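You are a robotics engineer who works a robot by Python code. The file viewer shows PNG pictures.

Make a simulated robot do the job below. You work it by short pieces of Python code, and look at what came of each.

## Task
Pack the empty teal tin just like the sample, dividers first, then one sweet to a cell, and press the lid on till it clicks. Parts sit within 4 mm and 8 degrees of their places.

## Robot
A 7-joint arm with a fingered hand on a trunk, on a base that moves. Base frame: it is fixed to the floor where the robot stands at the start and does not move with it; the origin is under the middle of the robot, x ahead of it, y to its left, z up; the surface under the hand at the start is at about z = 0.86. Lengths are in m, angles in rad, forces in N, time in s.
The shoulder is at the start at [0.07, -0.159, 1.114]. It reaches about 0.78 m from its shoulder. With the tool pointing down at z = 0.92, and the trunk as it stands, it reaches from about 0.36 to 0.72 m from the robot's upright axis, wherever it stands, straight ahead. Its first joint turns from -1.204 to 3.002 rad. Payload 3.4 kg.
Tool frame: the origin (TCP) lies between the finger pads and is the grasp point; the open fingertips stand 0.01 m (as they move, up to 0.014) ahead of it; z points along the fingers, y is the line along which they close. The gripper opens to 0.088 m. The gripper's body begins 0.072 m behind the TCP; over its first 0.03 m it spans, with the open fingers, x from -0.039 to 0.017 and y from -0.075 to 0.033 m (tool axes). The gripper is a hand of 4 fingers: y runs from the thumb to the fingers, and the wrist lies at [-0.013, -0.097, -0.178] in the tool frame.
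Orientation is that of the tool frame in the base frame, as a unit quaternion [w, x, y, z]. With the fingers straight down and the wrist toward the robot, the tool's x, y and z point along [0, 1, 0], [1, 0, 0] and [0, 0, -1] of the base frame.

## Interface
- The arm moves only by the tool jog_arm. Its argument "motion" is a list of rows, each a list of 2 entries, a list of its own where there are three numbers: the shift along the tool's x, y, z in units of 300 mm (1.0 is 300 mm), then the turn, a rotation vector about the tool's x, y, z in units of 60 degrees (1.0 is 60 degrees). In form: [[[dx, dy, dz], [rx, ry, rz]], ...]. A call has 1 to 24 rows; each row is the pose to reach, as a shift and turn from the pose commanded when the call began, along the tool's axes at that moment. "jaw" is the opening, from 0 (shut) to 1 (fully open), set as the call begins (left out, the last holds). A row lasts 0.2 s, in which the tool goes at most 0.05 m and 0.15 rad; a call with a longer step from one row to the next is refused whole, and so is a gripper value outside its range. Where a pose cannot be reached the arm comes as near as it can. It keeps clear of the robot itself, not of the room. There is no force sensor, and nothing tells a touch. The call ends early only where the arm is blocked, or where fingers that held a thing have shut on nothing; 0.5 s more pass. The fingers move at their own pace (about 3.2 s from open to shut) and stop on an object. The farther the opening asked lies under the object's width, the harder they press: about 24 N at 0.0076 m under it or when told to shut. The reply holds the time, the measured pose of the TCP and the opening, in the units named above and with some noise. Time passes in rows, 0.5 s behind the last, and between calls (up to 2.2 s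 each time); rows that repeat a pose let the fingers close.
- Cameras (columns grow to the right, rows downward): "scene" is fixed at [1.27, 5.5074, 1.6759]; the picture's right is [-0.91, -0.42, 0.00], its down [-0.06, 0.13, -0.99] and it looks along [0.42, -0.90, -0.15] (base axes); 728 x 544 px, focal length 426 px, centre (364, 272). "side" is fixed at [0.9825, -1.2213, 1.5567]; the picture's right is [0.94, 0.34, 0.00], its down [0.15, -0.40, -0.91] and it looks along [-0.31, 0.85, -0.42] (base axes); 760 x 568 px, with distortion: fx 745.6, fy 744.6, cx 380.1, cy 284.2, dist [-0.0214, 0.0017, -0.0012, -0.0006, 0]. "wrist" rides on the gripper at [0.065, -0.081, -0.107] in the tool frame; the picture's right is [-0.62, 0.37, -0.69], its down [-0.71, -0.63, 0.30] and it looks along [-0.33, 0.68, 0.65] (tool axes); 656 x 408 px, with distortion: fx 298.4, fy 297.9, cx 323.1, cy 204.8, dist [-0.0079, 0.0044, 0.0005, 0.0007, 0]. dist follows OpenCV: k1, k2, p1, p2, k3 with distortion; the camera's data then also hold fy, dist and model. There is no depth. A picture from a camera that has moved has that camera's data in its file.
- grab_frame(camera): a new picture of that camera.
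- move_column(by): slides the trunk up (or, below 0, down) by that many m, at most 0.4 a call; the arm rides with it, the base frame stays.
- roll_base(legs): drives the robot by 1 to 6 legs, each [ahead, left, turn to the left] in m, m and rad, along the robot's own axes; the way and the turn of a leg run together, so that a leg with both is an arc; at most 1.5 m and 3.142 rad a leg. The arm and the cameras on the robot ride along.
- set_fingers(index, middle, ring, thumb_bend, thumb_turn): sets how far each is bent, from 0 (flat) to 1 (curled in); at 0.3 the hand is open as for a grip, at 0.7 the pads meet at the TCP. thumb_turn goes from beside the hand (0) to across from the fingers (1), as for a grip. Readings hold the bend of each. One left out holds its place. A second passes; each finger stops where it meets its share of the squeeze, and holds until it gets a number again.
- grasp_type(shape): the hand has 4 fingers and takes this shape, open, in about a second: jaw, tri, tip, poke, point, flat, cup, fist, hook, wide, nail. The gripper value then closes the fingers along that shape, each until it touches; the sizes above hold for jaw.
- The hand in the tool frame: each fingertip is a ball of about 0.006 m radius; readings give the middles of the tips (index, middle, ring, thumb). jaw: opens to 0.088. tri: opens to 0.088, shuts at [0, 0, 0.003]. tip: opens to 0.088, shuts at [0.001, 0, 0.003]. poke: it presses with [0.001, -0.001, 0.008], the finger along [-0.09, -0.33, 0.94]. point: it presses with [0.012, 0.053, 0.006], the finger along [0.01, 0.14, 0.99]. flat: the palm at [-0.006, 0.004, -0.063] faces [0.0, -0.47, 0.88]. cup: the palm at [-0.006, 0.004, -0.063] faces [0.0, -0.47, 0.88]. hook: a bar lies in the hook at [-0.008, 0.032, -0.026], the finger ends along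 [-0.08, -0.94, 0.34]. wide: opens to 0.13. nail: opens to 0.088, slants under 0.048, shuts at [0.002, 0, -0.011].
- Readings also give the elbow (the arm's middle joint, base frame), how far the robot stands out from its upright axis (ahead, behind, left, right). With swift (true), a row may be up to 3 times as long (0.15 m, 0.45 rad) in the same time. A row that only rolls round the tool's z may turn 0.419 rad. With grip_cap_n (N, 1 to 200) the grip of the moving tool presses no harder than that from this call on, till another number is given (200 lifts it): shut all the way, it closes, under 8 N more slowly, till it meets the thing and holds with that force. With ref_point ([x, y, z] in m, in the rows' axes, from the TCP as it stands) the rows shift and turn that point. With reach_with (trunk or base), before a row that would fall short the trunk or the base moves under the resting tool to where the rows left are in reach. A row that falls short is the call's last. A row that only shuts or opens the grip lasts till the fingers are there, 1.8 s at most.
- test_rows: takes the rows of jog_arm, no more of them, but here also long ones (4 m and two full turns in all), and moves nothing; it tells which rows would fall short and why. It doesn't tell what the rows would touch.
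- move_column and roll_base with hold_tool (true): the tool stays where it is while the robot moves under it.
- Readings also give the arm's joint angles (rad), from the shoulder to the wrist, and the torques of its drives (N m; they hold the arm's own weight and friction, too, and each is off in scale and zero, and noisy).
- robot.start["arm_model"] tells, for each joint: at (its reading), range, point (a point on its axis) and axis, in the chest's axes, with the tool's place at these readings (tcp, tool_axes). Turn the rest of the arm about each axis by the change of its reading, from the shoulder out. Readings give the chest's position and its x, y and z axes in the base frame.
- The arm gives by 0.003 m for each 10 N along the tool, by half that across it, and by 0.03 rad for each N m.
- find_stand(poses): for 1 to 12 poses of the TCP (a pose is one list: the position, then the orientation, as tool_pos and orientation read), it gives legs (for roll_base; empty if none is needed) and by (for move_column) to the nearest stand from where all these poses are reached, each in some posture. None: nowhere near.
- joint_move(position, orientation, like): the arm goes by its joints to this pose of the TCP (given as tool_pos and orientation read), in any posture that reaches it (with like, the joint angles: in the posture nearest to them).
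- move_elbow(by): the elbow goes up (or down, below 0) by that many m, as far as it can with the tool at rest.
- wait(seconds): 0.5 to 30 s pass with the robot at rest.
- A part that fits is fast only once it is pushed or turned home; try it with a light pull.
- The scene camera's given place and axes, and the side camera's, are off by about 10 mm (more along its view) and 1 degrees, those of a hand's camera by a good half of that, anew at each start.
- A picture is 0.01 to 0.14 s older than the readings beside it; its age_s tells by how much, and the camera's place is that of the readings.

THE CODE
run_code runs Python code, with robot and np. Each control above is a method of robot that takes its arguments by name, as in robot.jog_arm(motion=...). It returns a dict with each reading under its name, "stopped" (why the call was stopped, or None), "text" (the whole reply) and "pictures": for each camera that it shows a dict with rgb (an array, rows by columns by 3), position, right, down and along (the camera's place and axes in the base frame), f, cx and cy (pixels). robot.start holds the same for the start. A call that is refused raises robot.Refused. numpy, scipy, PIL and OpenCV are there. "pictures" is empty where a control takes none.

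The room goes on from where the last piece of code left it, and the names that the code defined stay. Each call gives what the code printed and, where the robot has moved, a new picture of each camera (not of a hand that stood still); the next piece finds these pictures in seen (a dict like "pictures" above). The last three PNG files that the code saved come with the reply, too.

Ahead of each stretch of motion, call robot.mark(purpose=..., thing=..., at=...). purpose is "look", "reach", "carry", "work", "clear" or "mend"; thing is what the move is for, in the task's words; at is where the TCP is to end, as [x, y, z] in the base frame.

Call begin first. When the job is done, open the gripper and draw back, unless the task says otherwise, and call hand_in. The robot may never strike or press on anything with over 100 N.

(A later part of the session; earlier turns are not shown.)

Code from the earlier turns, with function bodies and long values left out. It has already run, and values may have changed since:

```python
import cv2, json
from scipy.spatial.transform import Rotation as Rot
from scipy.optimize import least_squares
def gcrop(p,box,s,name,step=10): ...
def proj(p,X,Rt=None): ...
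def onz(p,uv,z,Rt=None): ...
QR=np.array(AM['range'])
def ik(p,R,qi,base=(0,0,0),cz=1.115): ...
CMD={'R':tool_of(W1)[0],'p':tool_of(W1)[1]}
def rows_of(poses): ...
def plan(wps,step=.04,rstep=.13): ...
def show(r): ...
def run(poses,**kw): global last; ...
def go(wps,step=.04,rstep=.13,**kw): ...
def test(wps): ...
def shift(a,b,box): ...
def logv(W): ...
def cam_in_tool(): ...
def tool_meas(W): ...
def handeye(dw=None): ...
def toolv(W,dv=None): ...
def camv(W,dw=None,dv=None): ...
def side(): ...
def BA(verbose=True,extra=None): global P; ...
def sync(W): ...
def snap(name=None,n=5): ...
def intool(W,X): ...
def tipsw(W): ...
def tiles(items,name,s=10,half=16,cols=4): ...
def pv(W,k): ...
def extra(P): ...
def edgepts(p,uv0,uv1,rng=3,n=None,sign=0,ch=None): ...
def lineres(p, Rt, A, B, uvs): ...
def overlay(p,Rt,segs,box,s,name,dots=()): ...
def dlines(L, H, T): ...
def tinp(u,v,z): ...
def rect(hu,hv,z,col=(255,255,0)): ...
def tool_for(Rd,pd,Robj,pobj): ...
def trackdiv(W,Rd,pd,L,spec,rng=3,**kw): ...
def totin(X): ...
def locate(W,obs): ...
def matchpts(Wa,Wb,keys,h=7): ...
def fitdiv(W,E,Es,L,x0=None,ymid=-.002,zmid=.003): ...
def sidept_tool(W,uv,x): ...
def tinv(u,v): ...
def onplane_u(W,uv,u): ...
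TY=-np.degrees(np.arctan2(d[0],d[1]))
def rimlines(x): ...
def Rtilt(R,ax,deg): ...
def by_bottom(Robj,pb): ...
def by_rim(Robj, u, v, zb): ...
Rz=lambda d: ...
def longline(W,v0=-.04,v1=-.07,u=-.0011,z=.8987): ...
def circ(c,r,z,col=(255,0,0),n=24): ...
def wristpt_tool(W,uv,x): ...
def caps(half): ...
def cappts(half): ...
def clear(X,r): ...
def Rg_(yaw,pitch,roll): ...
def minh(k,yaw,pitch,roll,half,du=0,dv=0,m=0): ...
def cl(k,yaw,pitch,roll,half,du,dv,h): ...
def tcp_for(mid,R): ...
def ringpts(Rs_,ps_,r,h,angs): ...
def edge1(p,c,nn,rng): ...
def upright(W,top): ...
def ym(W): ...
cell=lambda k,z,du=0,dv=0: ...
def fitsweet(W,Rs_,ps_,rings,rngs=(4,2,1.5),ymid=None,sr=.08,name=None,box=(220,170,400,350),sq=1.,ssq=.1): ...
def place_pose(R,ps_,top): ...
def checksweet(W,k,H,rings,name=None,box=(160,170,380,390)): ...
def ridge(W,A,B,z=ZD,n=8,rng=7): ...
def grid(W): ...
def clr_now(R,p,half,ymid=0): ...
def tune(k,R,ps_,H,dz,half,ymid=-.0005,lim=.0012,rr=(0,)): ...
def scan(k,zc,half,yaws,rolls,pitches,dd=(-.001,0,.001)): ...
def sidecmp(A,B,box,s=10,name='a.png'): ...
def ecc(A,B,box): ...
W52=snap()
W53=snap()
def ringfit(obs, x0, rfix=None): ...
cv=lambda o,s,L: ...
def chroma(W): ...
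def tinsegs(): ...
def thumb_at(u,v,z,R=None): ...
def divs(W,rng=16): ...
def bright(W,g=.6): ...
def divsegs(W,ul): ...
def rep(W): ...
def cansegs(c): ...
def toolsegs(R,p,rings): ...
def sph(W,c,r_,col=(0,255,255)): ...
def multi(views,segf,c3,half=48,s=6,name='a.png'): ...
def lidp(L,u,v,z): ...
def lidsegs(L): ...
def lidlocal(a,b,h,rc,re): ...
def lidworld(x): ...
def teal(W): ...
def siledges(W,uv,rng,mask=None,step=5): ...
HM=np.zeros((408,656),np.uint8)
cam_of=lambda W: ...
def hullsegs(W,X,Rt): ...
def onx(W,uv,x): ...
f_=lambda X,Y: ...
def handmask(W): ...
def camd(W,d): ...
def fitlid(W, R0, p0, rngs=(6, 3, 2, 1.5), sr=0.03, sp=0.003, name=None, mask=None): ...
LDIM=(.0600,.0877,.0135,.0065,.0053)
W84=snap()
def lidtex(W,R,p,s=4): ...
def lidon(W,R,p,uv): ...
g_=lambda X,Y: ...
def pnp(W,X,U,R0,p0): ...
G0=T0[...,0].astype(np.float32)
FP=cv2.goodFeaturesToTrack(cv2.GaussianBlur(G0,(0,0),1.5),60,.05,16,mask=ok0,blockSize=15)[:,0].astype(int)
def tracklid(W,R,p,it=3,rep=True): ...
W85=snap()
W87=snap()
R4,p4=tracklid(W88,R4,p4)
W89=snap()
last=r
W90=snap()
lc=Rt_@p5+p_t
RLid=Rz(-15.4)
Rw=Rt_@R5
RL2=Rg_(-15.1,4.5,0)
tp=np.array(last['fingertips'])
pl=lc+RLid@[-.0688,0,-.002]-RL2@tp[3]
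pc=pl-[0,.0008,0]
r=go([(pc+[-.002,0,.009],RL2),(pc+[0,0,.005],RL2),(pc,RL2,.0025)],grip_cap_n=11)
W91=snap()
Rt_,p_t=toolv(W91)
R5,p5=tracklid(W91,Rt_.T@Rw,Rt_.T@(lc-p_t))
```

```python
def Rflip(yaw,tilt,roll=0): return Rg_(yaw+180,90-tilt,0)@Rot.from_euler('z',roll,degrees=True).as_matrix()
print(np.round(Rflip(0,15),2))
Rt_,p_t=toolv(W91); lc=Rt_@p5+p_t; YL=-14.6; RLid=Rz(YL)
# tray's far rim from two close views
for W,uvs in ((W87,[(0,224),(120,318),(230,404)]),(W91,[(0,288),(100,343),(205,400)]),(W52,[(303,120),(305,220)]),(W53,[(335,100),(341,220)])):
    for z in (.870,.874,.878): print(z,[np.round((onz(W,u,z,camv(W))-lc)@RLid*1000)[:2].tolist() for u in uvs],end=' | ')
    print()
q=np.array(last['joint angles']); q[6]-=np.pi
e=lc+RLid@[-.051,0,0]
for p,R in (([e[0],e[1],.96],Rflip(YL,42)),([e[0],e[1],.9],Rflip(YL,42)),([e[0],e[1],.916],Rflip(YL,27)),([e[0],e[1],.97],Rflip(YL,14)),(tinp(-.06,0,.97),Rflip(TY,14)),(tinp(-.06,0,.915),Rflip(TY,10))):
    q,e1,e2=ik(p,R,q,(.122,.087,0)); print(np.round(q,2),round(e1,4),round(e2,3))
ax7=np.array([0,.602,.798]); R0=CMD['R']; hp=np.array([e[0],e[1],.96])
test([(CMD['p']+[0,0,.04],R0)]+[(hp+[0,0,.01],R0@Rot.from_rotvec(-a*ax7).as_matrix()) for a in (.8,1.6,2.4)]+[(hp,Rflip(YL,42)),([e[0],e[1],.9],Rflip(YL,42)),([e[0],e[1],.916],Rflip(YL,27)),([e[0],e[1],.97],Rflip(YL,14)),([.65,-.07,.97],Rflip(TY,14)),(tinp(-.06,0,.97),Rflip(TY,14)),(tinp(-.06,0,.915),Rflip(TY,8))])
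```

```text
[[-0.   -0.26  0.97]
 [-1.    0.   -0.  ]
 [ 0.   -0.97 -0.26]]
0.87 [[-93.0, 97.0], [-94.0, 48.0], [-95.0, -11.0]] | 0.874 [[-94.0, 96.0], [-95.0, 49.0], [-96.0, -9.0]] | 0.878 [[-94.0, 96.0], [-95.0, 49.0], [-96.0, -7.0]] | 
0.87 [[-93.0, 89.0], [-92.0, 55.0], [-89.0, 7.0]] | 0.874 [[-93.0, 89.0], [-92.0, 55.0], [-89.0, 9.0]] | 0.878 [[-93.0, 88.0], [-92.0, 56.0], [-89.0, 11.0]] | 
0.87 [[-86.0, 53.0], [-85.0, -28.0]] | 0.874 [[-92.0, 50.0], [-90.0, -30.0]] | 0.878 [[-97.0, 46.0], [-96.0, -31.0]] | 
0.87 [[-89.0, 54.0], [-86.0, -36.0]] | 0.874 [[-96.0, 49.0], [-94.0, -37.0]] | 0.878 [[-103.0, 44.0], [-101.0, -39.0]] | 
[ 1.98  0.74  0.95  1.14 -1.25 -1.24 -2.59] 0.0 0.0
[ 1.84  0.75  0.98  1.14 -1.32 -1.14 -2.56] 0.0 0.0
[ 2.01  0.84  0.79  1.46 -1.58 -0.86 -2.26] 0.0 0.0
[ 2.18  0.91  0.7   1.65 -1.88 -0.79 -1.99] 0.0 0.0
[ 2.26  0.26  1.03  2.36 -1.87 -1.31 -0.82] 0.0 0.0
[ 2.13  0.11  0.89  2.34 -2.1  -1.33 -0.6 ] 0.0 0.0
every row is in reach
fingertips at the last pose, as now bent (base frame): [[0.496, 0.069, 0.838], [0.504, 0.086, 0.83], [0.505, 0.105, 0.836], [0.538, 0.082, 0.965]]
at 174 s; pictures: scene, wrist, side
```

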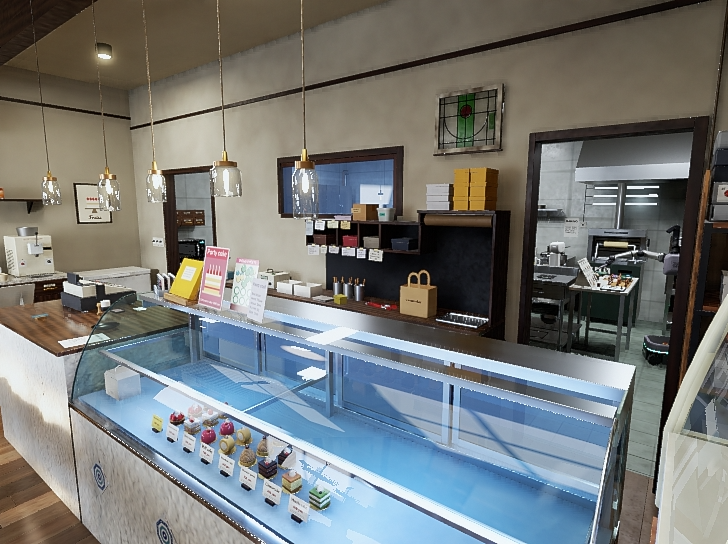

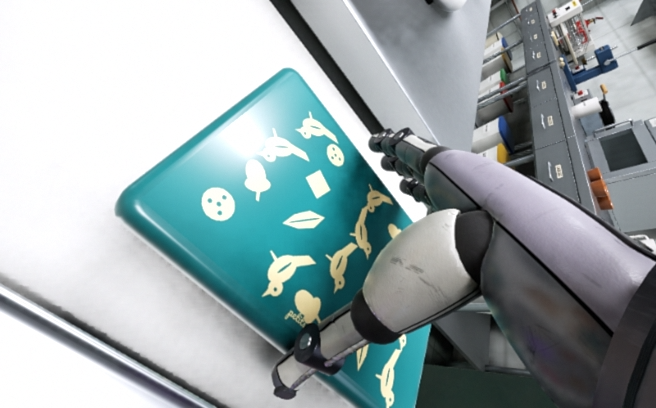

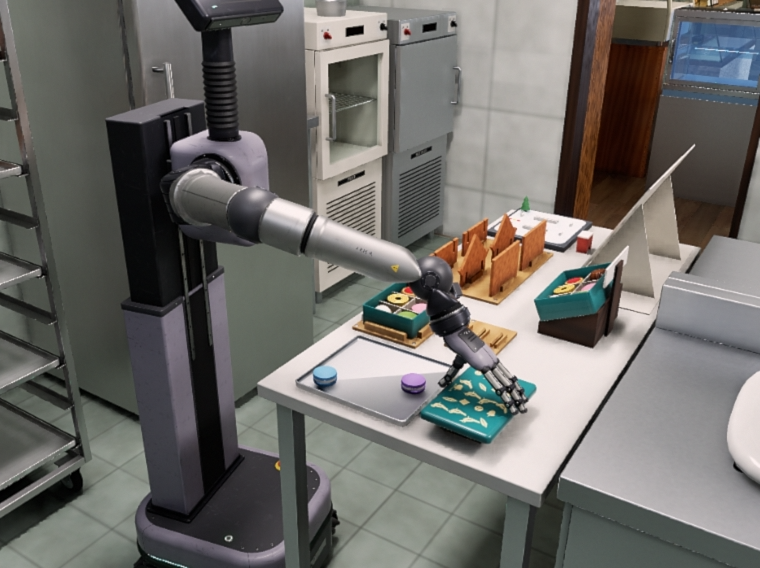

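```python
W=snap()
from PIL import Image
Image.fromarray(bright(W)['rgb'] if isinstance(bright(W),dict) else bright(W)).resize((1312,816)).save('w.png')
s=robot.grab_frame(camera='side')
Image.fromarray(s['pictures']['side']['rgb']).save('s.png')
```

```text
tool [ 0.7845 -0.2176  0.8982] err mm [0.5 0.7 0.9] rot [0.22 0.16 0.11]
at 174 s; pictures: w.png, s.png
```

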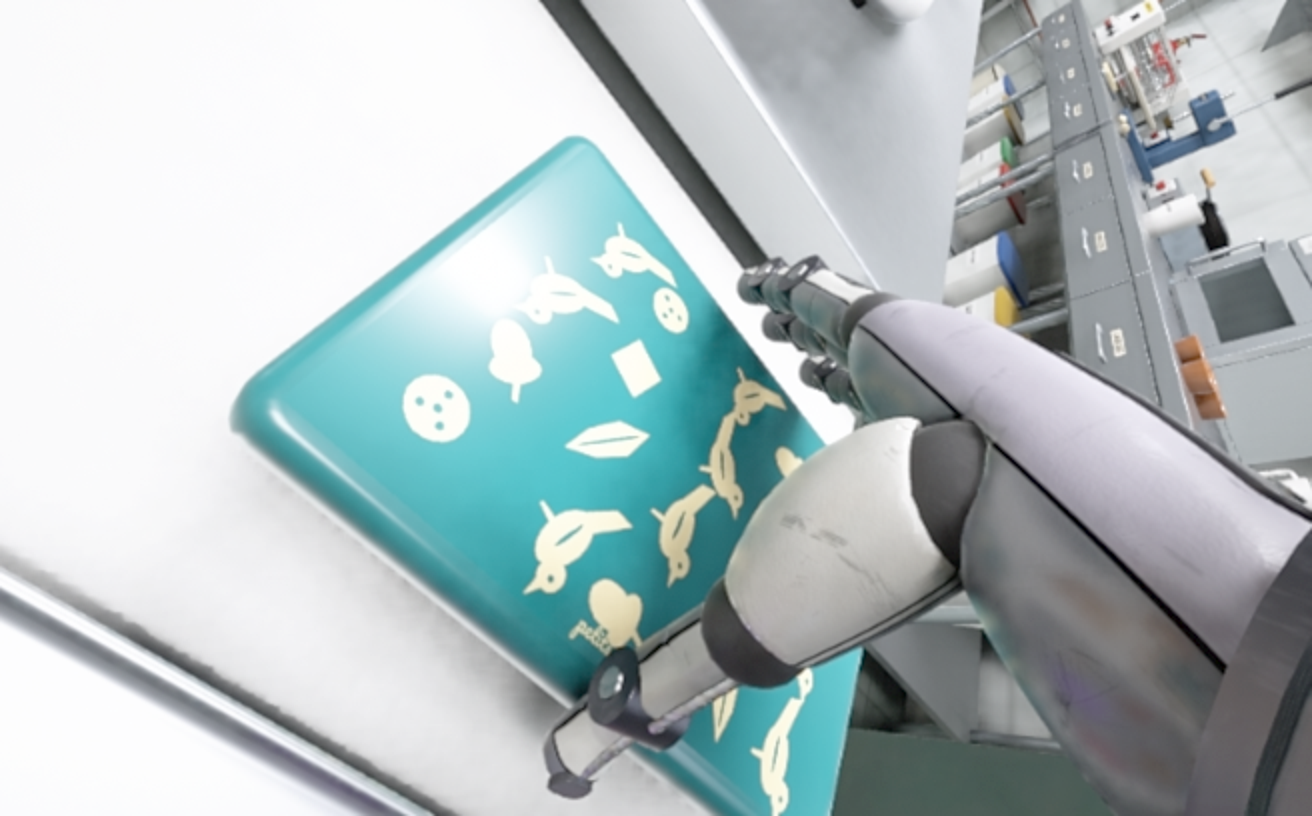

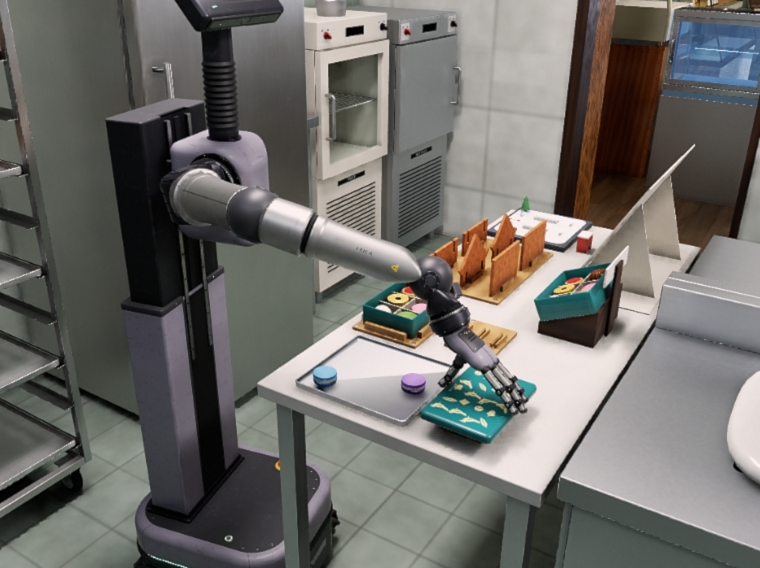

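```python
show(last)
gcrop(W['side'],(340,270,560,460),5,'s.png',step=20)
```

```text
t 173.7 stopped None pos [0.7833, -0.2175, 0.8987] err mm [-0.7  0.9  1.4] rot err deg [0.25 0.21 0.05] w 0.12
  q [1.834, 0.689, 0.897, 1.004, -1.44, -0.78, 0.613] tau [13.63, -2.35, 3.68, -3.41, -0.15, 0.42, 0.03] chest [0.1228, 0.0878, 1.1131]
  tips [[0.0105, 0.0803, -0.021], [-0.009, 0.0874, -0.016], [-0.0273, 0.0818, -0.0199], [-0.0121, -0.0516, -0.0011]] bend [0.0, 0.01, 0.0, 0.21, 1.0]
at 174 s; pictures: s.png
```

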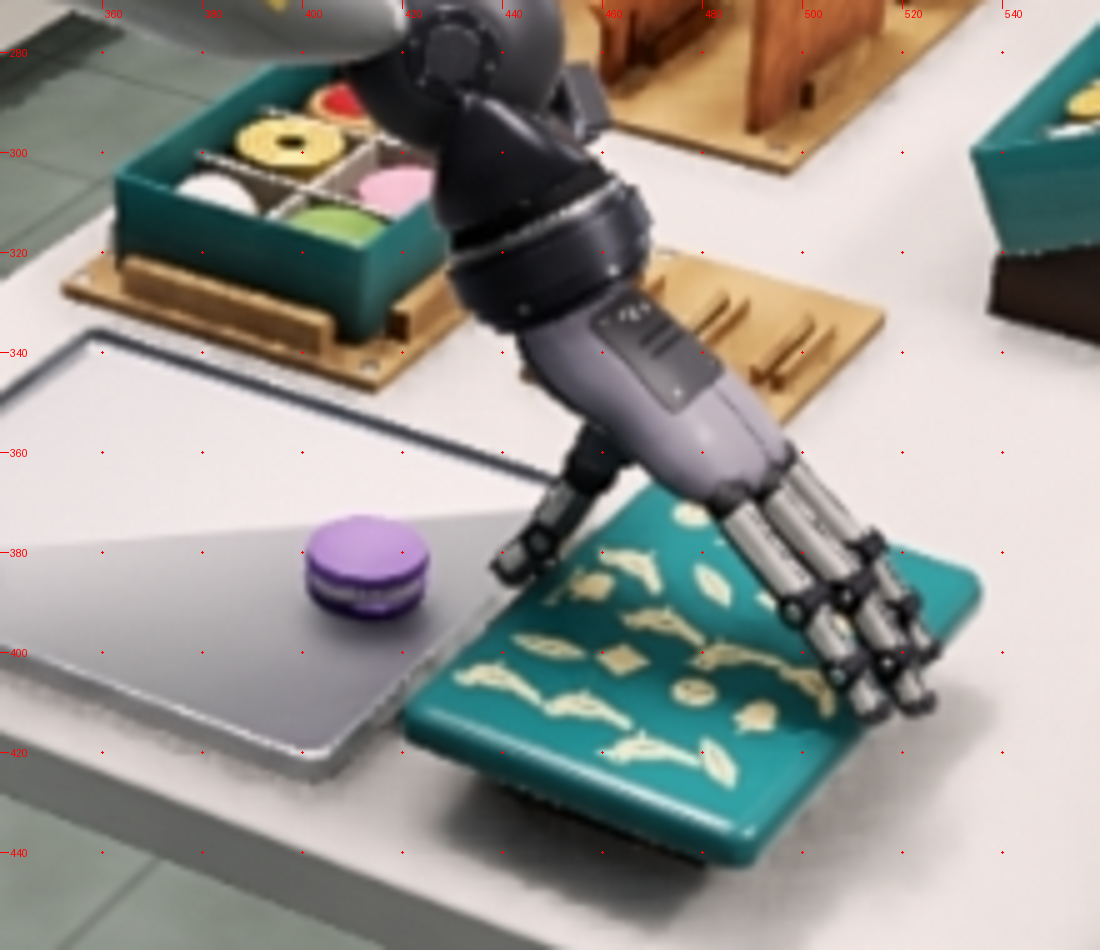

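```python
R5,p5=tracklid(W,R5,p5)
Rt_,pt_=toolv(W); lc=Rt_@p5+pt_; YL=Rot.from_matrix(Rt_@R5).as_euler('ZYX',degrees=True)[0]; print(lc,YL)
lc[2]=.9037
RLid=Rot.from_euler('z',YL,degrees=True).as_matrix()
lp=lambda u,v,z: lc+RLid@np.array([u,v,z])/1000
# purple macaron from side camera
for uv,z in (((413.2,378.2),.886),((401.2,378.8),.884),((425.2,378.8),.884)):
    X=onz(W['side'],uv,z,side()); print(np.round((X-lc)@RLid*1000,1))
Rpre=Rflip(YL,44); ppre=lp(-58,0,32)
pup=CMD['p']+RLid@np.array([-.003,0,.045])
rv=Rot.from_matrix(CMD['R'].T@Rpre).as_rotvec(); print(rv,np.degrees(np.linalg.norm(rv)))
if rv@ax7>0: rv=rv/np.linalg.norm(rv)*(np.linalg.norm(rv)-2*np.pi)
R0_=CMD['R'].copy(); n=22
flip=[]
for i in range(1,n+1):
    s=i/n; flip.append((pup+(ppre-pup)*s+np.array([0,0,.028*np.sin(np.pi*s)]),R0_@Rot.from_rotvec(rv*s).as_matrix()))
test([(pup,R0_)]+flip)
q=np.array(last['joint angles'])
for p,R in flip[1::4]:
    q,e1,e2=ik(p,R,q,(0.122,0.087,0),1.113); print(np.round(p,3),np.round(q,2),round(e1,4),round(e2,3))
print(QR)
```

```text
lid in tool mm [-9.8 18.2 -6.3] base [ 0.8    -0.2319  0.903 ] yaw,pitch(v),roll(u) deg [-14.58   0.01  -0.35] n 48 res 0.04
 tips in lid [[63.2, 19.7, 9.7], [69.7, 0.2, 4.0], [64.3, -18.1, 8.2], [-70.0, -1.8, 0.5]]
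[ 0.8    -0.2319  0.903 ] -14.578765235948678
[-131.5    8.8  -17.7]
[-148.7   -1.9  -19.7]
[-115.6   21.7  -19.7]
[0.005  1.3365 2.8337] 179.5125752306033
every row is in reach
fingertips at the last pose, as now bent (base frame): [[0.672, -0.209, 0.892], [0.676, -0.19, 0.884], [0.682, -0.173, 0.891], [0.781, -0.214, 0.973]]
[ 0.778 -0.218  0.95 ] [ 1.96  0.71  0.87  1.03 -1.31 -0.84  0.24] 0.0 0.0
[ 0.771 -0.218  0.962] [ 1.96  0.71  0.93  1.   -1.19 -0.9  -0.44] 0.0 0.0
[ 0.764 -0.217  0.967] [ 1.96  0.7   0.94  0.98 -1.08 -1.   -1.06] 0.0 0.0
[ 0.757 -0.217  0.964] [ 1.97  0.69  0.93  1.   -1.04 -1.1  -1.62] 0.0 0.0
[ 0.751 -0.217  0.952] [ 1.95  0.71  0.94  1.06 -1.12 -1.19 -2.12] 0.0 0.0
[ 0.744 -0.217  0.936] [ 1.92  0.75  0.98  1.15 -1.28 -1.24 -2.58] 0.0 0.0
[[-1.1519  2.9671]
 [-0.4014  2.5656]
 [-2.5656  2.5656]
 [ 0.0349  2.5133]
 [-2.8623  2.8623]
 [-2.0071  2.0071]
 [-3.002   3.002 ]]
at 174 s; pictures: scene, wrist, side
```

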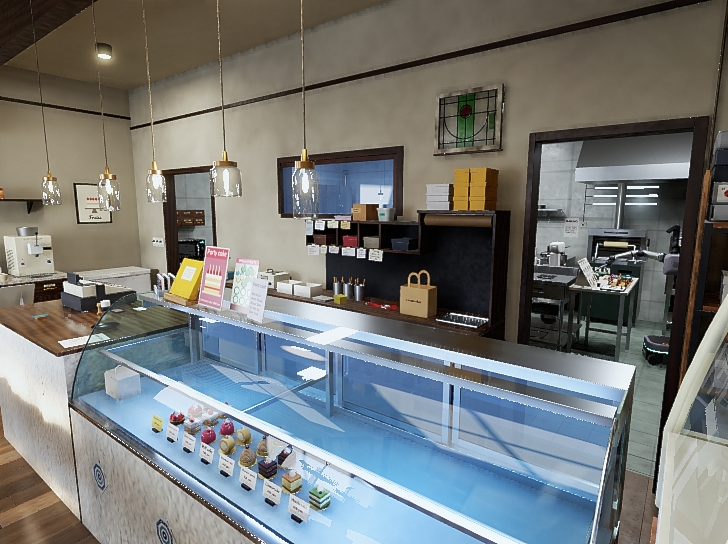

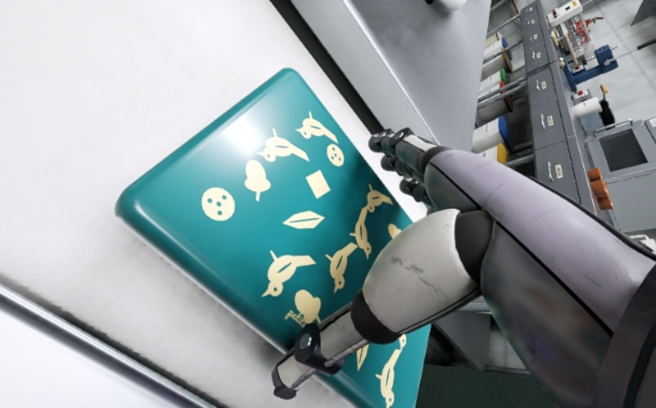

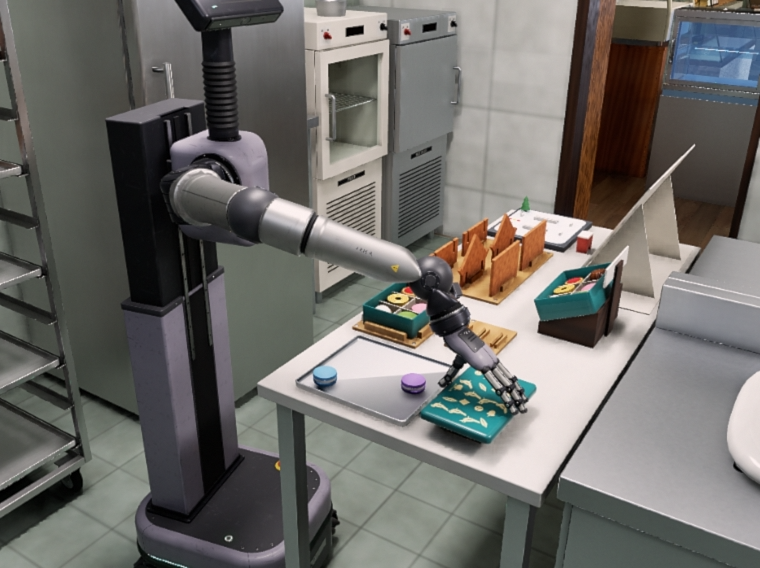

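```python
robot.mark(purpose='mend',thing='lid',at=ppre.round(4).tolist())
r=go([(pup,None)],step=.023)
assert not r['stopped']
last=robot.grasp_type(shape='tri'); show(last)
r=run(flip,jaw=.40,grip_cap_n=18)
W=W92=snap()
Image.fromarray(bright(W)['rgb'] if isinstance(bright(W),dict) else bright(W)).resize((1312,816)).save('w.png')
gcrop(W['side'],(340,270,560,460),5,'s.png',step=20)
```

```text
t 175.1 stopped None pos [0.7802, -0.2162, 0.9425] err mm [-0.9  1.4  0.2] rot err deg [0.25 0.21 0.05] w 0.1201
  q [1.937, 0.705, 0.888, 1.045, -1.417, -0.859, 0.599] tau [13.41, -2.91, 4.52, -3.62, -0.01, 0.31, -0.01] chest [0.1228, 0.0877, 1.1131]
  tips [[0.0105, 0.0803, -0.021], [-0.009, 0.0874, -0.016], [-0.0273, 0.0818, -0.0199], [-0.0079, -0.0516, -0.001]] bend [0.0, 0.01, 0.0, 0.27, 1.0]
t 176.0 stopped None pos [0.7805, -0.216, 0.9425] err mm [-0.6  1.6  0.2] rot err deg [0.25 0.21 0.05] w 0.0848
  q [1.937, 0.703, 0.888, 1.044, -1.415, -0.859, 0.597] tau [14.11, -2.5, 4.12, -3.63, -0.07, 0.33, 0.02] chest [0.1228, 0.0877, 1.1131]
  tips [[0.0066, 0.0518, 0.002], [-0.0065, 0.0549, 0.0023], [-0.0208, -0.0065, -0.043], [-0.0006, -0.0495, 0.0015]] bend [0.3, 0.26, 0.93, 0.31, 0.99]
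t 181.1 stopped None pos [0.7432, -0.2167, 0.9361] err mm [-0.7  0.6  0.4] rot err deg [ 0.07 -0.01 -0.13] w 0.0332
  q [1.836, 0.787, 1.15, 1.157, -1.395, -1.307, -2.559] tau [12.61, -1.65, 5.02, -2.3, -0.11, -0.04, 0.02] chest [0.1223, 0.0873, 1.1141]
  tips [[0.0068, 0.0226, 0.0043], [-0.0074, 0.0238, 0.0027], [-0.0205, -0.0063, -0.0471], [0.0005, -0.0238, 0.0035]] bend [0.54, 0.54, 0.95, 0.55, 1.0]
tool [ 0.7435 -0.2163  0.9366] err mm [-0.3  1.1  0.9] rot [ 0.05 -0.08 -0.01]
at 181 s; pictures: scene, wrist, side, w.png, s.png
```

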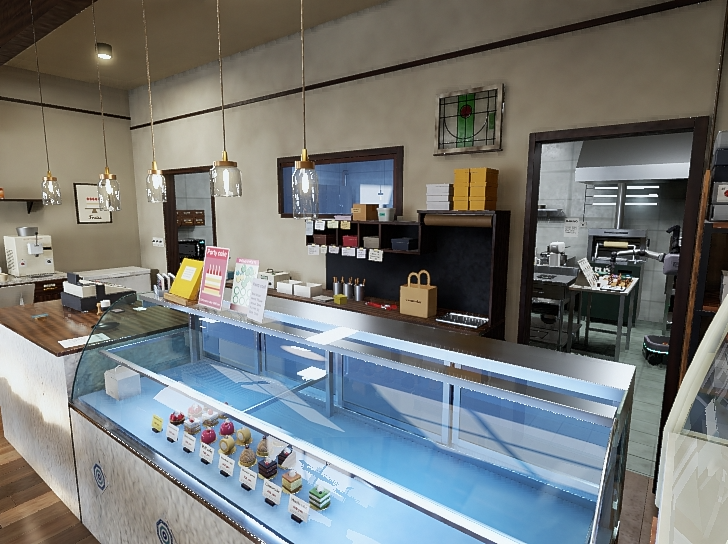

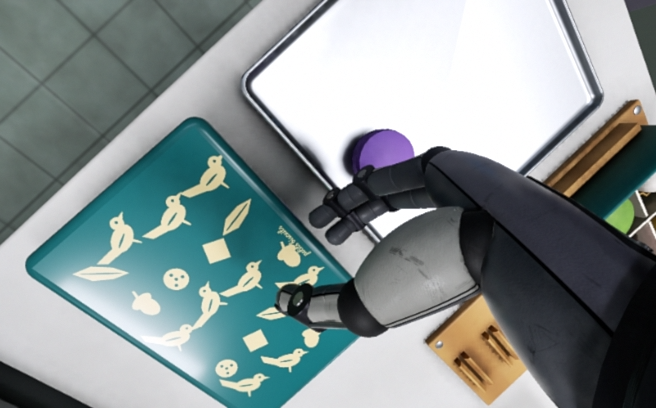

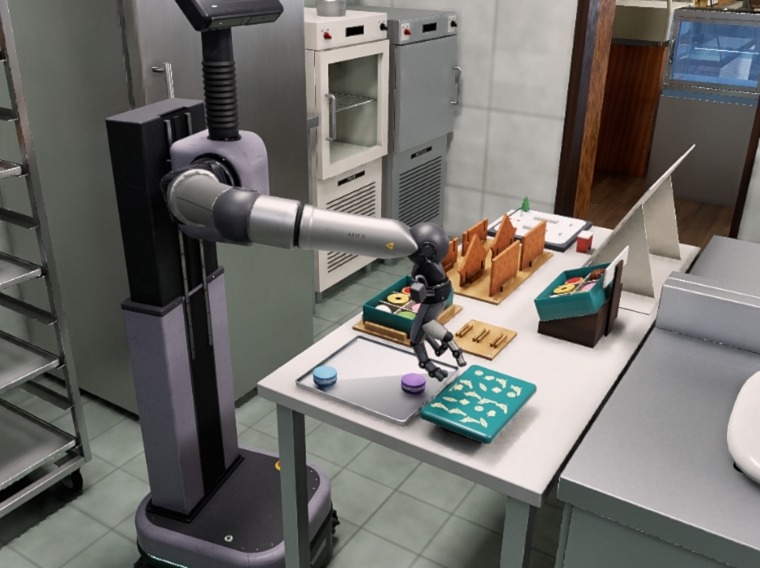

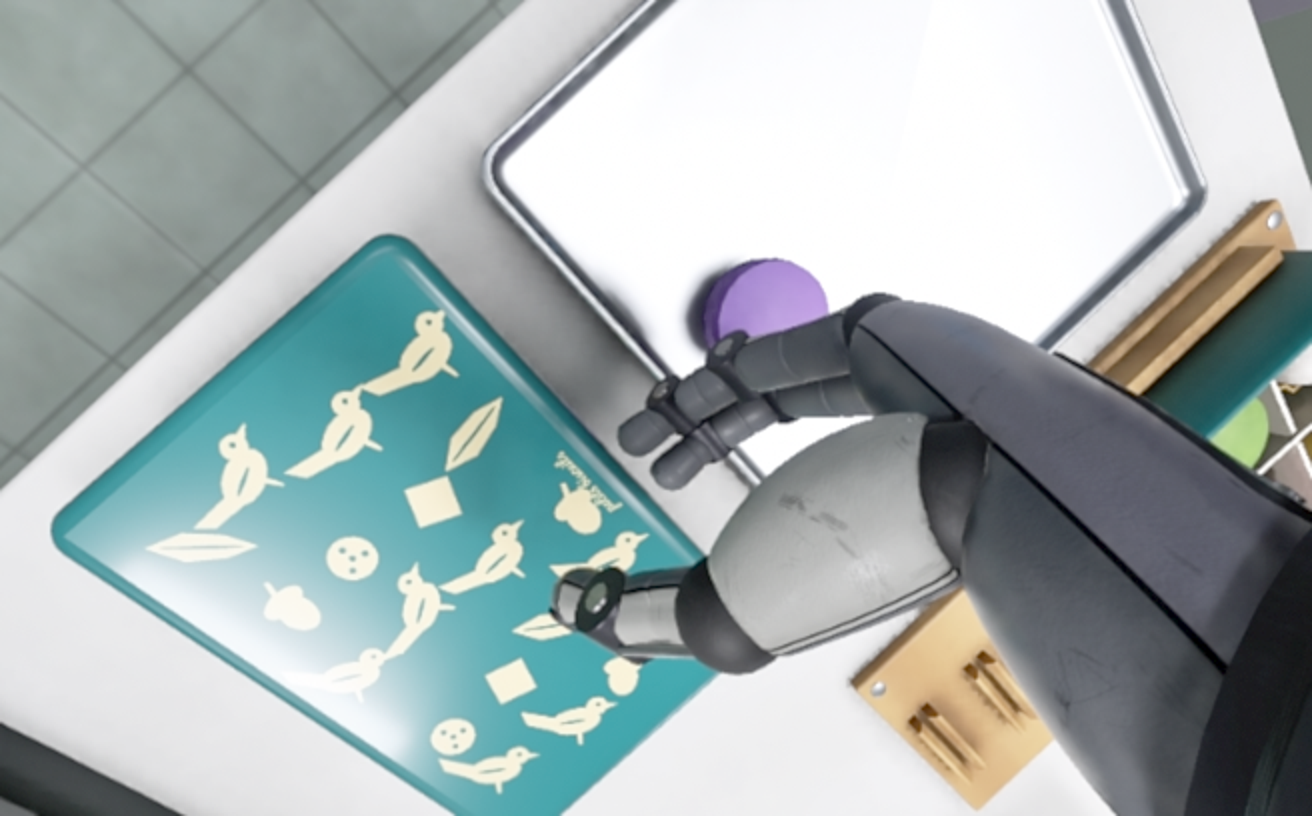

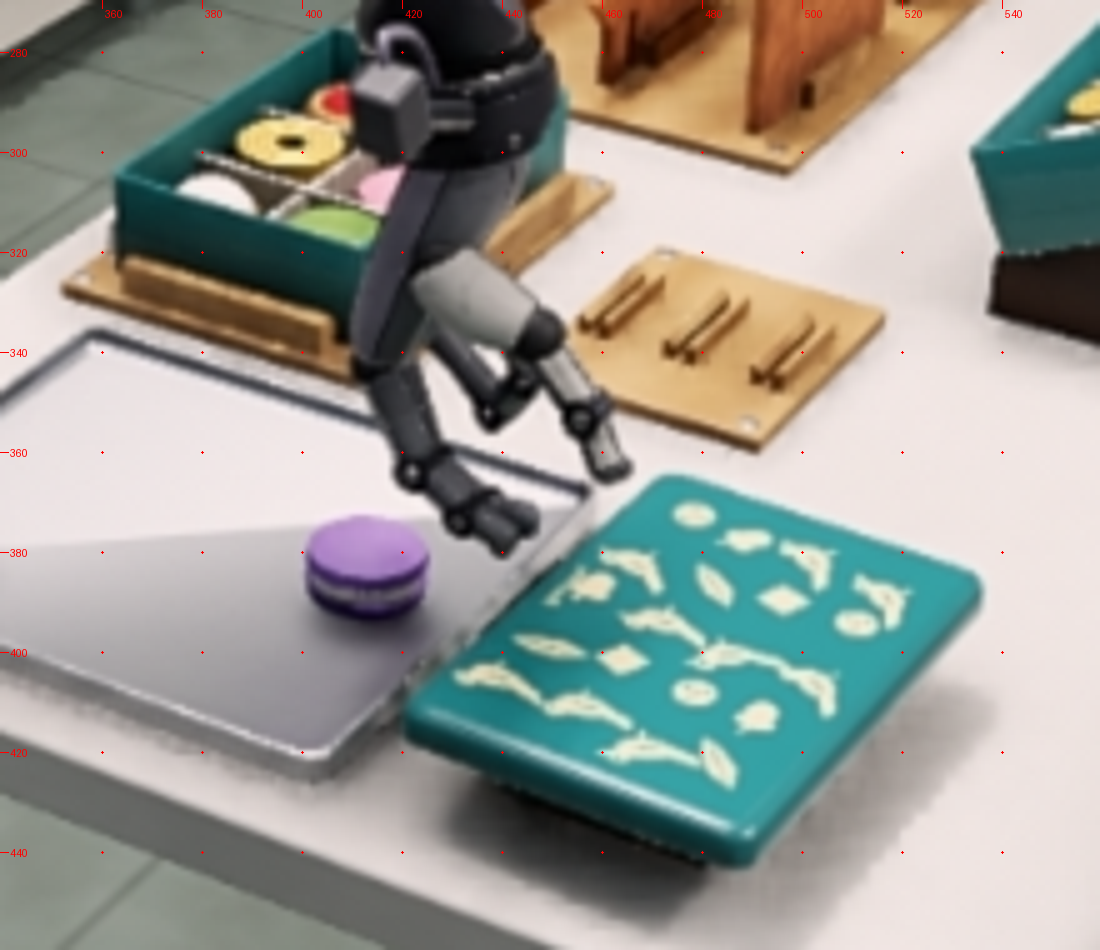

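```python
Rt_,pt_=toolv(W); R6=Rt_.T@RLid; p6=Rt_.T@(lc-pt_)
R6,p6=tracklid(W,R6,p6)
HM3=np.zeros((408,656),np.uint8)
cv2.fillPoly(HM3,[np.array([(303,212),(325,186),(360,162),(432,142),(530,170),(656,240),(656,408),(575,408),(490,305),(385,342),(325,335),(290,326),(270,305),(275,280),(345,278),(365,240),(335,250),(318,240)])],1)
print(HM.dtype,HM.mean())
R6s,p6s=fitlid(W,R6,p6,name='o.png',mask=HM3>0)
T,UV=lidtex(W,R6,p6)
Image.fromarray(np.hstack([T,np.repeat(G0[...,None],3,2).astype(np.uint8)])).save('t.png')
```

```text
lid in tool mm [  1.4 -16.8  64. ] base [ 0.7991 -0.2322  0.9043] yaw,pitch(v),roll(u) deg [-14.43   0.47  -0.04] n 33 res 0.08
 tips in lid [[-70.5, -5.2, 12.4], [-72.4, 9.0, 12.7], [-87.8, 22.0, 68.8], [-39.1, 0.9, 46.7]]
uint8 0.2616869918699187
lid in tool mm [  1.5 -17.7  63.6] base [ 0.7993 -0.2323  0.9052] yaw,pitch(v),roll(u) deg [-14.32   2.08  -0.57] n 127 res 0.47
at 181 s; pictures: o.png, t.png
```

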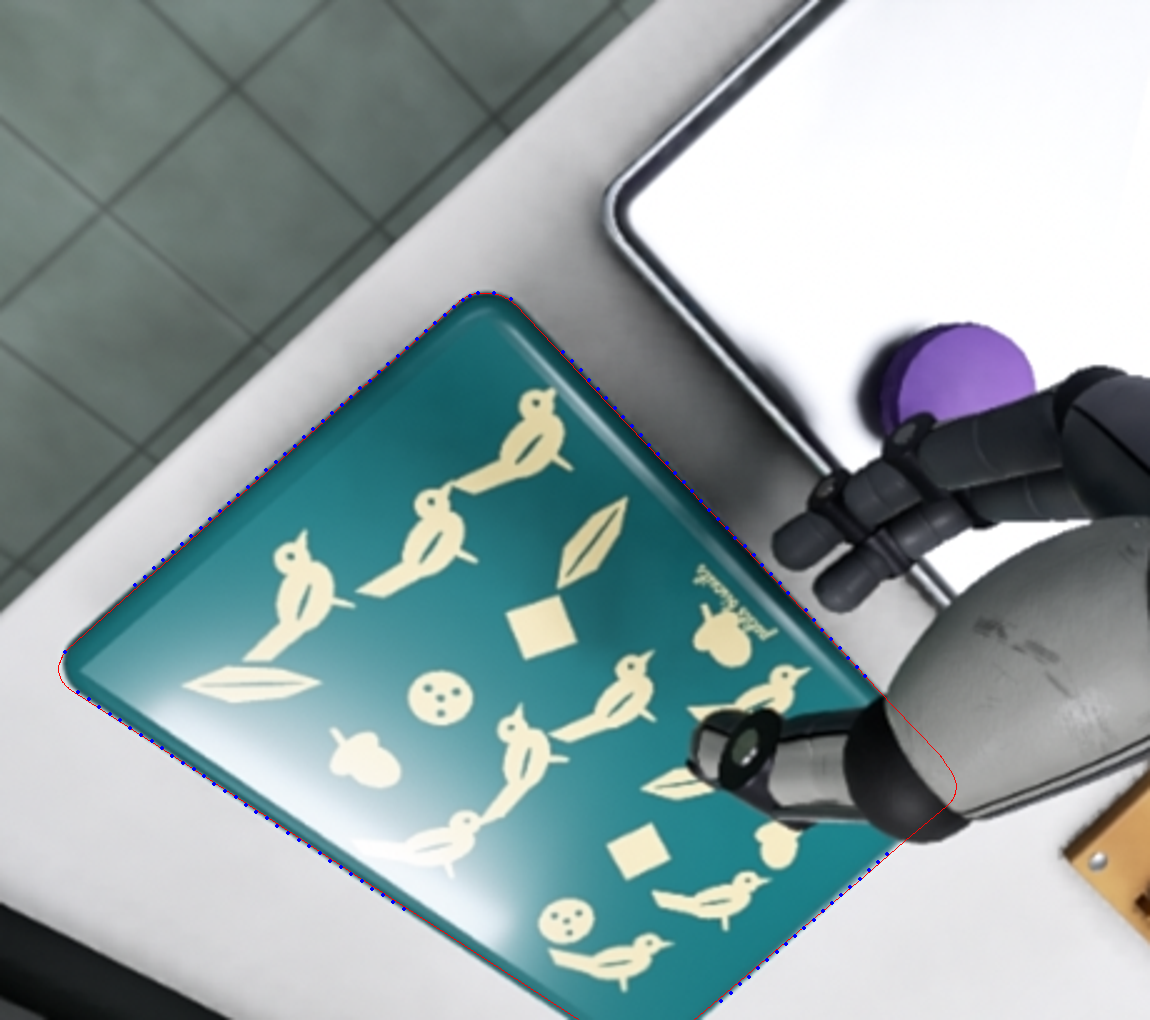

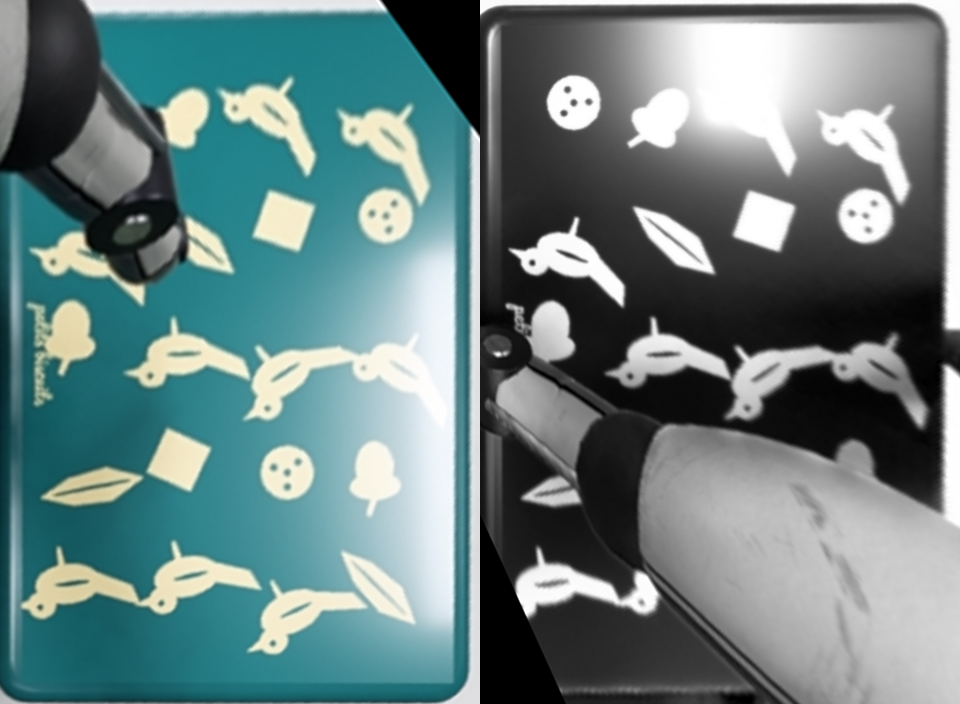

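```python
G0old,FPold=G0.copy(),list(FP)
G0=T[...,0].astype(np.float32)
mk=np.zeros(G0.shape,np.uint8); mk[60:665,22:445]=1; cv2.fillPoly(mk,[np.array([(0,0),(130,0),(200,120),(215,250),(190,310),(100,300),(0,210)])],0); mk[260:600,405:]=0
FP=[tuple(int(a) for a in x.ravel()) for x in cv2.goodFeaturesToTrack(G0,90,.05,22,mask=mk,blockSize=9)]; print(len(FP))
R6,p6=tracklid(W,R6,p6)
views=[(k,v) for k,v in globals().items() if k.startswith('W') and isinstance(v,dict) and 'lid' in v and k!='W']; print([k for k,_ in views])
def dimfit(views,x0):
    x=np.array(x0,float)
    for rng in (3,2,1.5):
        D=[]
        for k,V in views:
            R,p=V['lid']; m=(HM3>0) if int(k[1:])>=92 else handmask(V)
            Lc=lidlocal(*x[:5])@Rot.from_euler('z',x[7]).as_matrix().T+[x[5],x[6],0]
            D.append(siledges(V,proj(V,Lc@R.T+p,handeye()),rng,m))
        def f(x):
            Lc=lidlocal(*x[:5])@Rot.from_euler('z',x[7]).as_matrix().T+[x[5],x[6],0]; o=[]
            for (k,V),(E,N) in zip(views,D):
                R,p=V['lid']; uv=proj(V,Lc@R.T+p,handeye()); o.append(((E*N).sum(1)-(N@uv.T).max(1))/.4)
            return np.concatenate(o)
        s=least_squares(f,x,x_scale=.001,loss='soft_l1'); x=s.x
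    print(np.round(x*1000,2),np.median(np.abs(s.fun))*.4); return x
xd=dimfit(views,list(LDIM)+[0,0,0])
Lc=lidlocal(*xd[:5])@Rot.from_euler('z',xd[7]).as_matrix().T+[xd[5],xd[6],0]
overlay(W,handeye(),hullsegs(W,Lc@R6.T+p6,handeye()),(10,100,380,408),3.5,'o.png')
gcrop(W,(150,100,260,190),10,'g.png')
```

```text
79
lid in tool mm [  1.4 -16.8  64. ] base [ 0.7991 -0.2322  0.9043] yaw,pitch(v),roll(u) deg [-14.43   0.47  -0.05] n 79 res 0.0
 tips in lid [[-70.5, -5.2, 12.4], [-72.4, 9.0, 12.7], [-87.8, 22.0, 68.8], [-39.1, 0.9, 46.7]]
['W84', 'W85', 'W86', 'W87', 'W88', 'W89', 'W90', 'W91', 'W92']
[60.23 88.03  9.79  7.65  4.59 -0.49 -0.24  5.45] 0.19389733199494685
at 181 s; pictures: o.png, g.png
```

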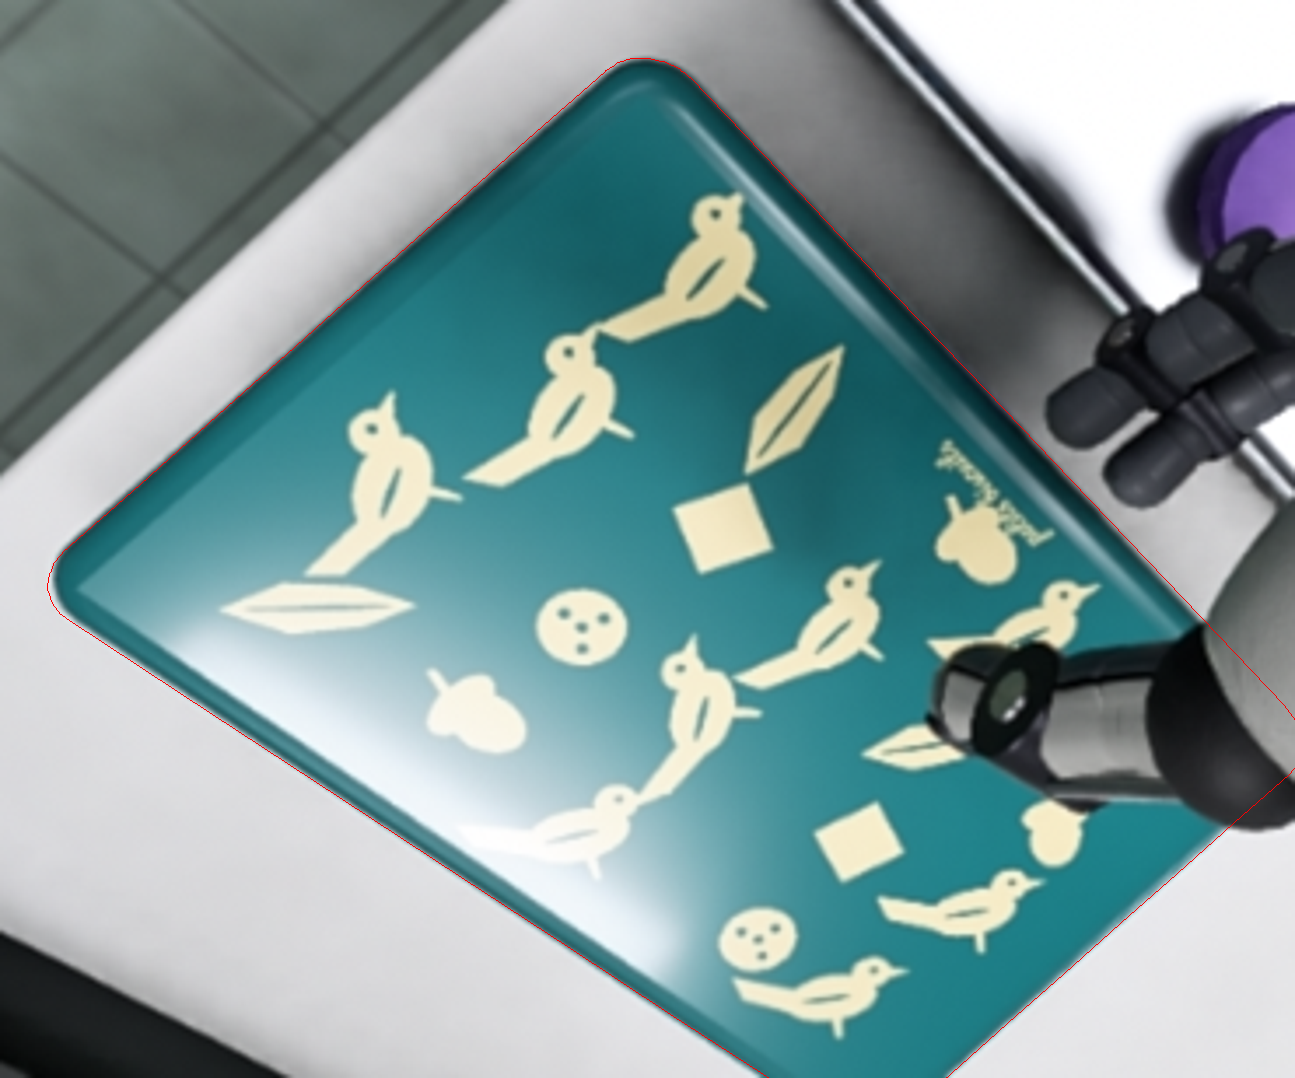

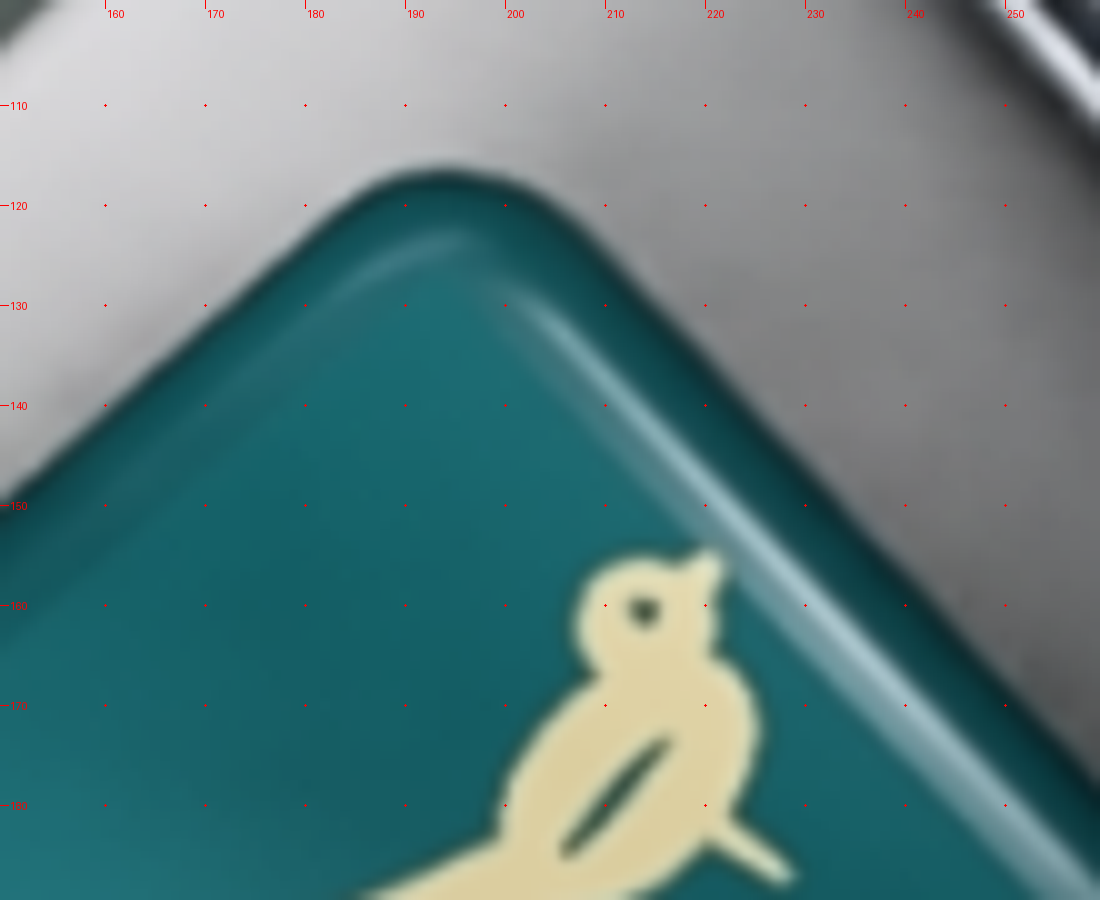

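```python
def matches(W,R,p,m=8):
    T,UV=lidtex(W,R,p); G=T[...,0].astype(np.float32); I=[];U=[]; h=18
    for n_,(i,j) in enumerate(FP):
        if j-h-m<0 or i-h-m<0 or j+h+m+1>G.shape[0] or i+h+m+1>G.shape[1]: continue
        c=cv2.matchTemplate(G[j-h-m:j+h+m+1,i-h-m:i+h+m+1],G0[j-h:j+h+1,i-h:i+h+1],cv2.TM_CCOEFF_NORMED); b,a=np.unravel_index(c.argmax(),c.shape)
        if c.max()<.93 or not(0<a<2*m and 0<b<2*m): continue
        q=lambda l,c_,r_:.5*(l-r_)/(l-2*c_+r_)
        di,dj=a-m+q(*c[b,a-1:a+2]),b-m+q(*c[b-1:b+2,a]); I.append(n_); U.append([((i+di)/4-60)/1000,(88-(j+dj)/4)/1000,0])
    return np.array(I),proj(W,np.array(U)@R.T+p,handeye())
XF=np.array([[(i/4-60)/1000,(88-j/4)/1000,0] for i,j in FP]); he=handeye()
DIRS=XF@R6.T+p6-he[1]
def lidba(vs,x0):
    nv=len(vs); M=[matches(V,*V['lid']) for V in vs]; print([len(m[0]) for m in M])
    x=np.r_[x0,np.zeros(6*nv+3)]; SW=W92['side']; sc=side()
    def poses(x): return [(V['lid'][0]@Rot.from_rotvec(x[5+6*i:8+6*i]).as_matrix(),V['lid'][1]+x[8+6*i:11+6*i]) for i,V in enumerate(vs)]
    def sidepts(x,Lc):
        R,p=poses(x)[0]; Rt_,pt_=toolv(vs[0]); return proj(SW,(Lc@R.T+p)@Rt_.T+pt_+x[-3:],sc)
    for rng in (3,2,1.5):
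        Lc=lidlocal(*x[:5]); D=[siledges(V,proj(V,Lc@R.T+p,he),rng,(HM3>0) if V['read']['bend'][2]>.8 else handmask(V)) for V,(R,p) in zip(vs,poses(x))]
        Es,Ns=siledges(SW,sidepts(x,Lc),rng,None,2)
        def f(x,parts=False):
            Lc=lidlocal(*x[:5]); PS=poses(x); o=[]
            R,p=PS[0]; c=R.T@(he[1]-p); d=DIRS@R; X=c-d*c[2]/d[:,2:3]
            for V,(R,p),(E,N),(I,U) in zip(vs,PS,D,M):
                uv=proj(V,Lc@R.T+p,he); o.append(((E*N).sum(1)-(N@uv.T).max(1))/.5); o.append((proj(V,X[I]@R.T+p,he)-U).ravel()/.2)
            o.append(((Es*Ns).sum(1)-(Ns@sidepts(x,Lc).T).max(1))/.4)
            Rt_,pt_=toolv(vs[0]); R,p=PS[0]; Rt1,pt1=toolv(vs[1]); o.append(np.r_[(Rt_@R)[:2,2]/.003,((Rt_@p+pt_)[2]-.9037)/.0005,((Rt1@PS[1][1]+pt1)[2]-.9037)/.0005,x[-3:]/.002])
            return o if parts else np.concatenate(o)
        s=least_squares(f,x,x_scale=.001,loss='soft_l1'); x=s.x
    print('dims',np.round(x[:5]*1000,2),'side d',np.round(x[-3:]*1000,1),[round(float(np.median(np.abs(a))),2) for a in f(x,True)])
    for V,(R,p) in zip(vs,poses(x)):
        Rt_,pt_=toolv(V); print(np.round(p*1000,1),np.round(Rt_@p+pt_,4),np.round(Rot.from_matrix(Rt_@R).as_euler('ZYX',degrees=True),2))
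    return x,poses(x)
xb,PS=lidba([W92,W91,W84,W85],np.array(LDIM))
Lc=lidlocal(*xb[:5]); R,p=PS[0]
overlay(W,he,hullsegs(W,Lc@R.T+p,he),(10,100,380,408),3.5,'o.png')
Rt_,pt_=toolv(W); overlay(W['side'],side(),hullsegs(W['side'],(Lc@R.T+p)@Rt_.T+pt_+xb[-3:],side()),(410,355,545,455),9,'g.png')
```

```text
[79, 42, 39, 43]
dims [60.82 89.23  9.06  7.77  4.41] side d [-2.  -4.2  3.4] [0.09, 0.02, 0.14, 0.39, 0.25, 0.62, 0.28, 0.51, 0.61, 1.9]
[  1.  -15.   66.5] [ 0.7998 -0.2319  0.9012] [-14.44  -0.2    0.39]
[-11.3  18.5  -5.3] [ 0.7998 -0.2334  0.9019] [-14.26   0.27   0.15]
[-3.1  6.7 -5.5] [ 0.7965 -0.2344  0.902 ] [-14.93   0.48  -0.  ]
[ 0.2 -3.2  2.3] [ 0.7841 -0.2287  0.9022] [-15.9   -0.87   0.07]
at 181 s; pictures: o.png, g.png
```

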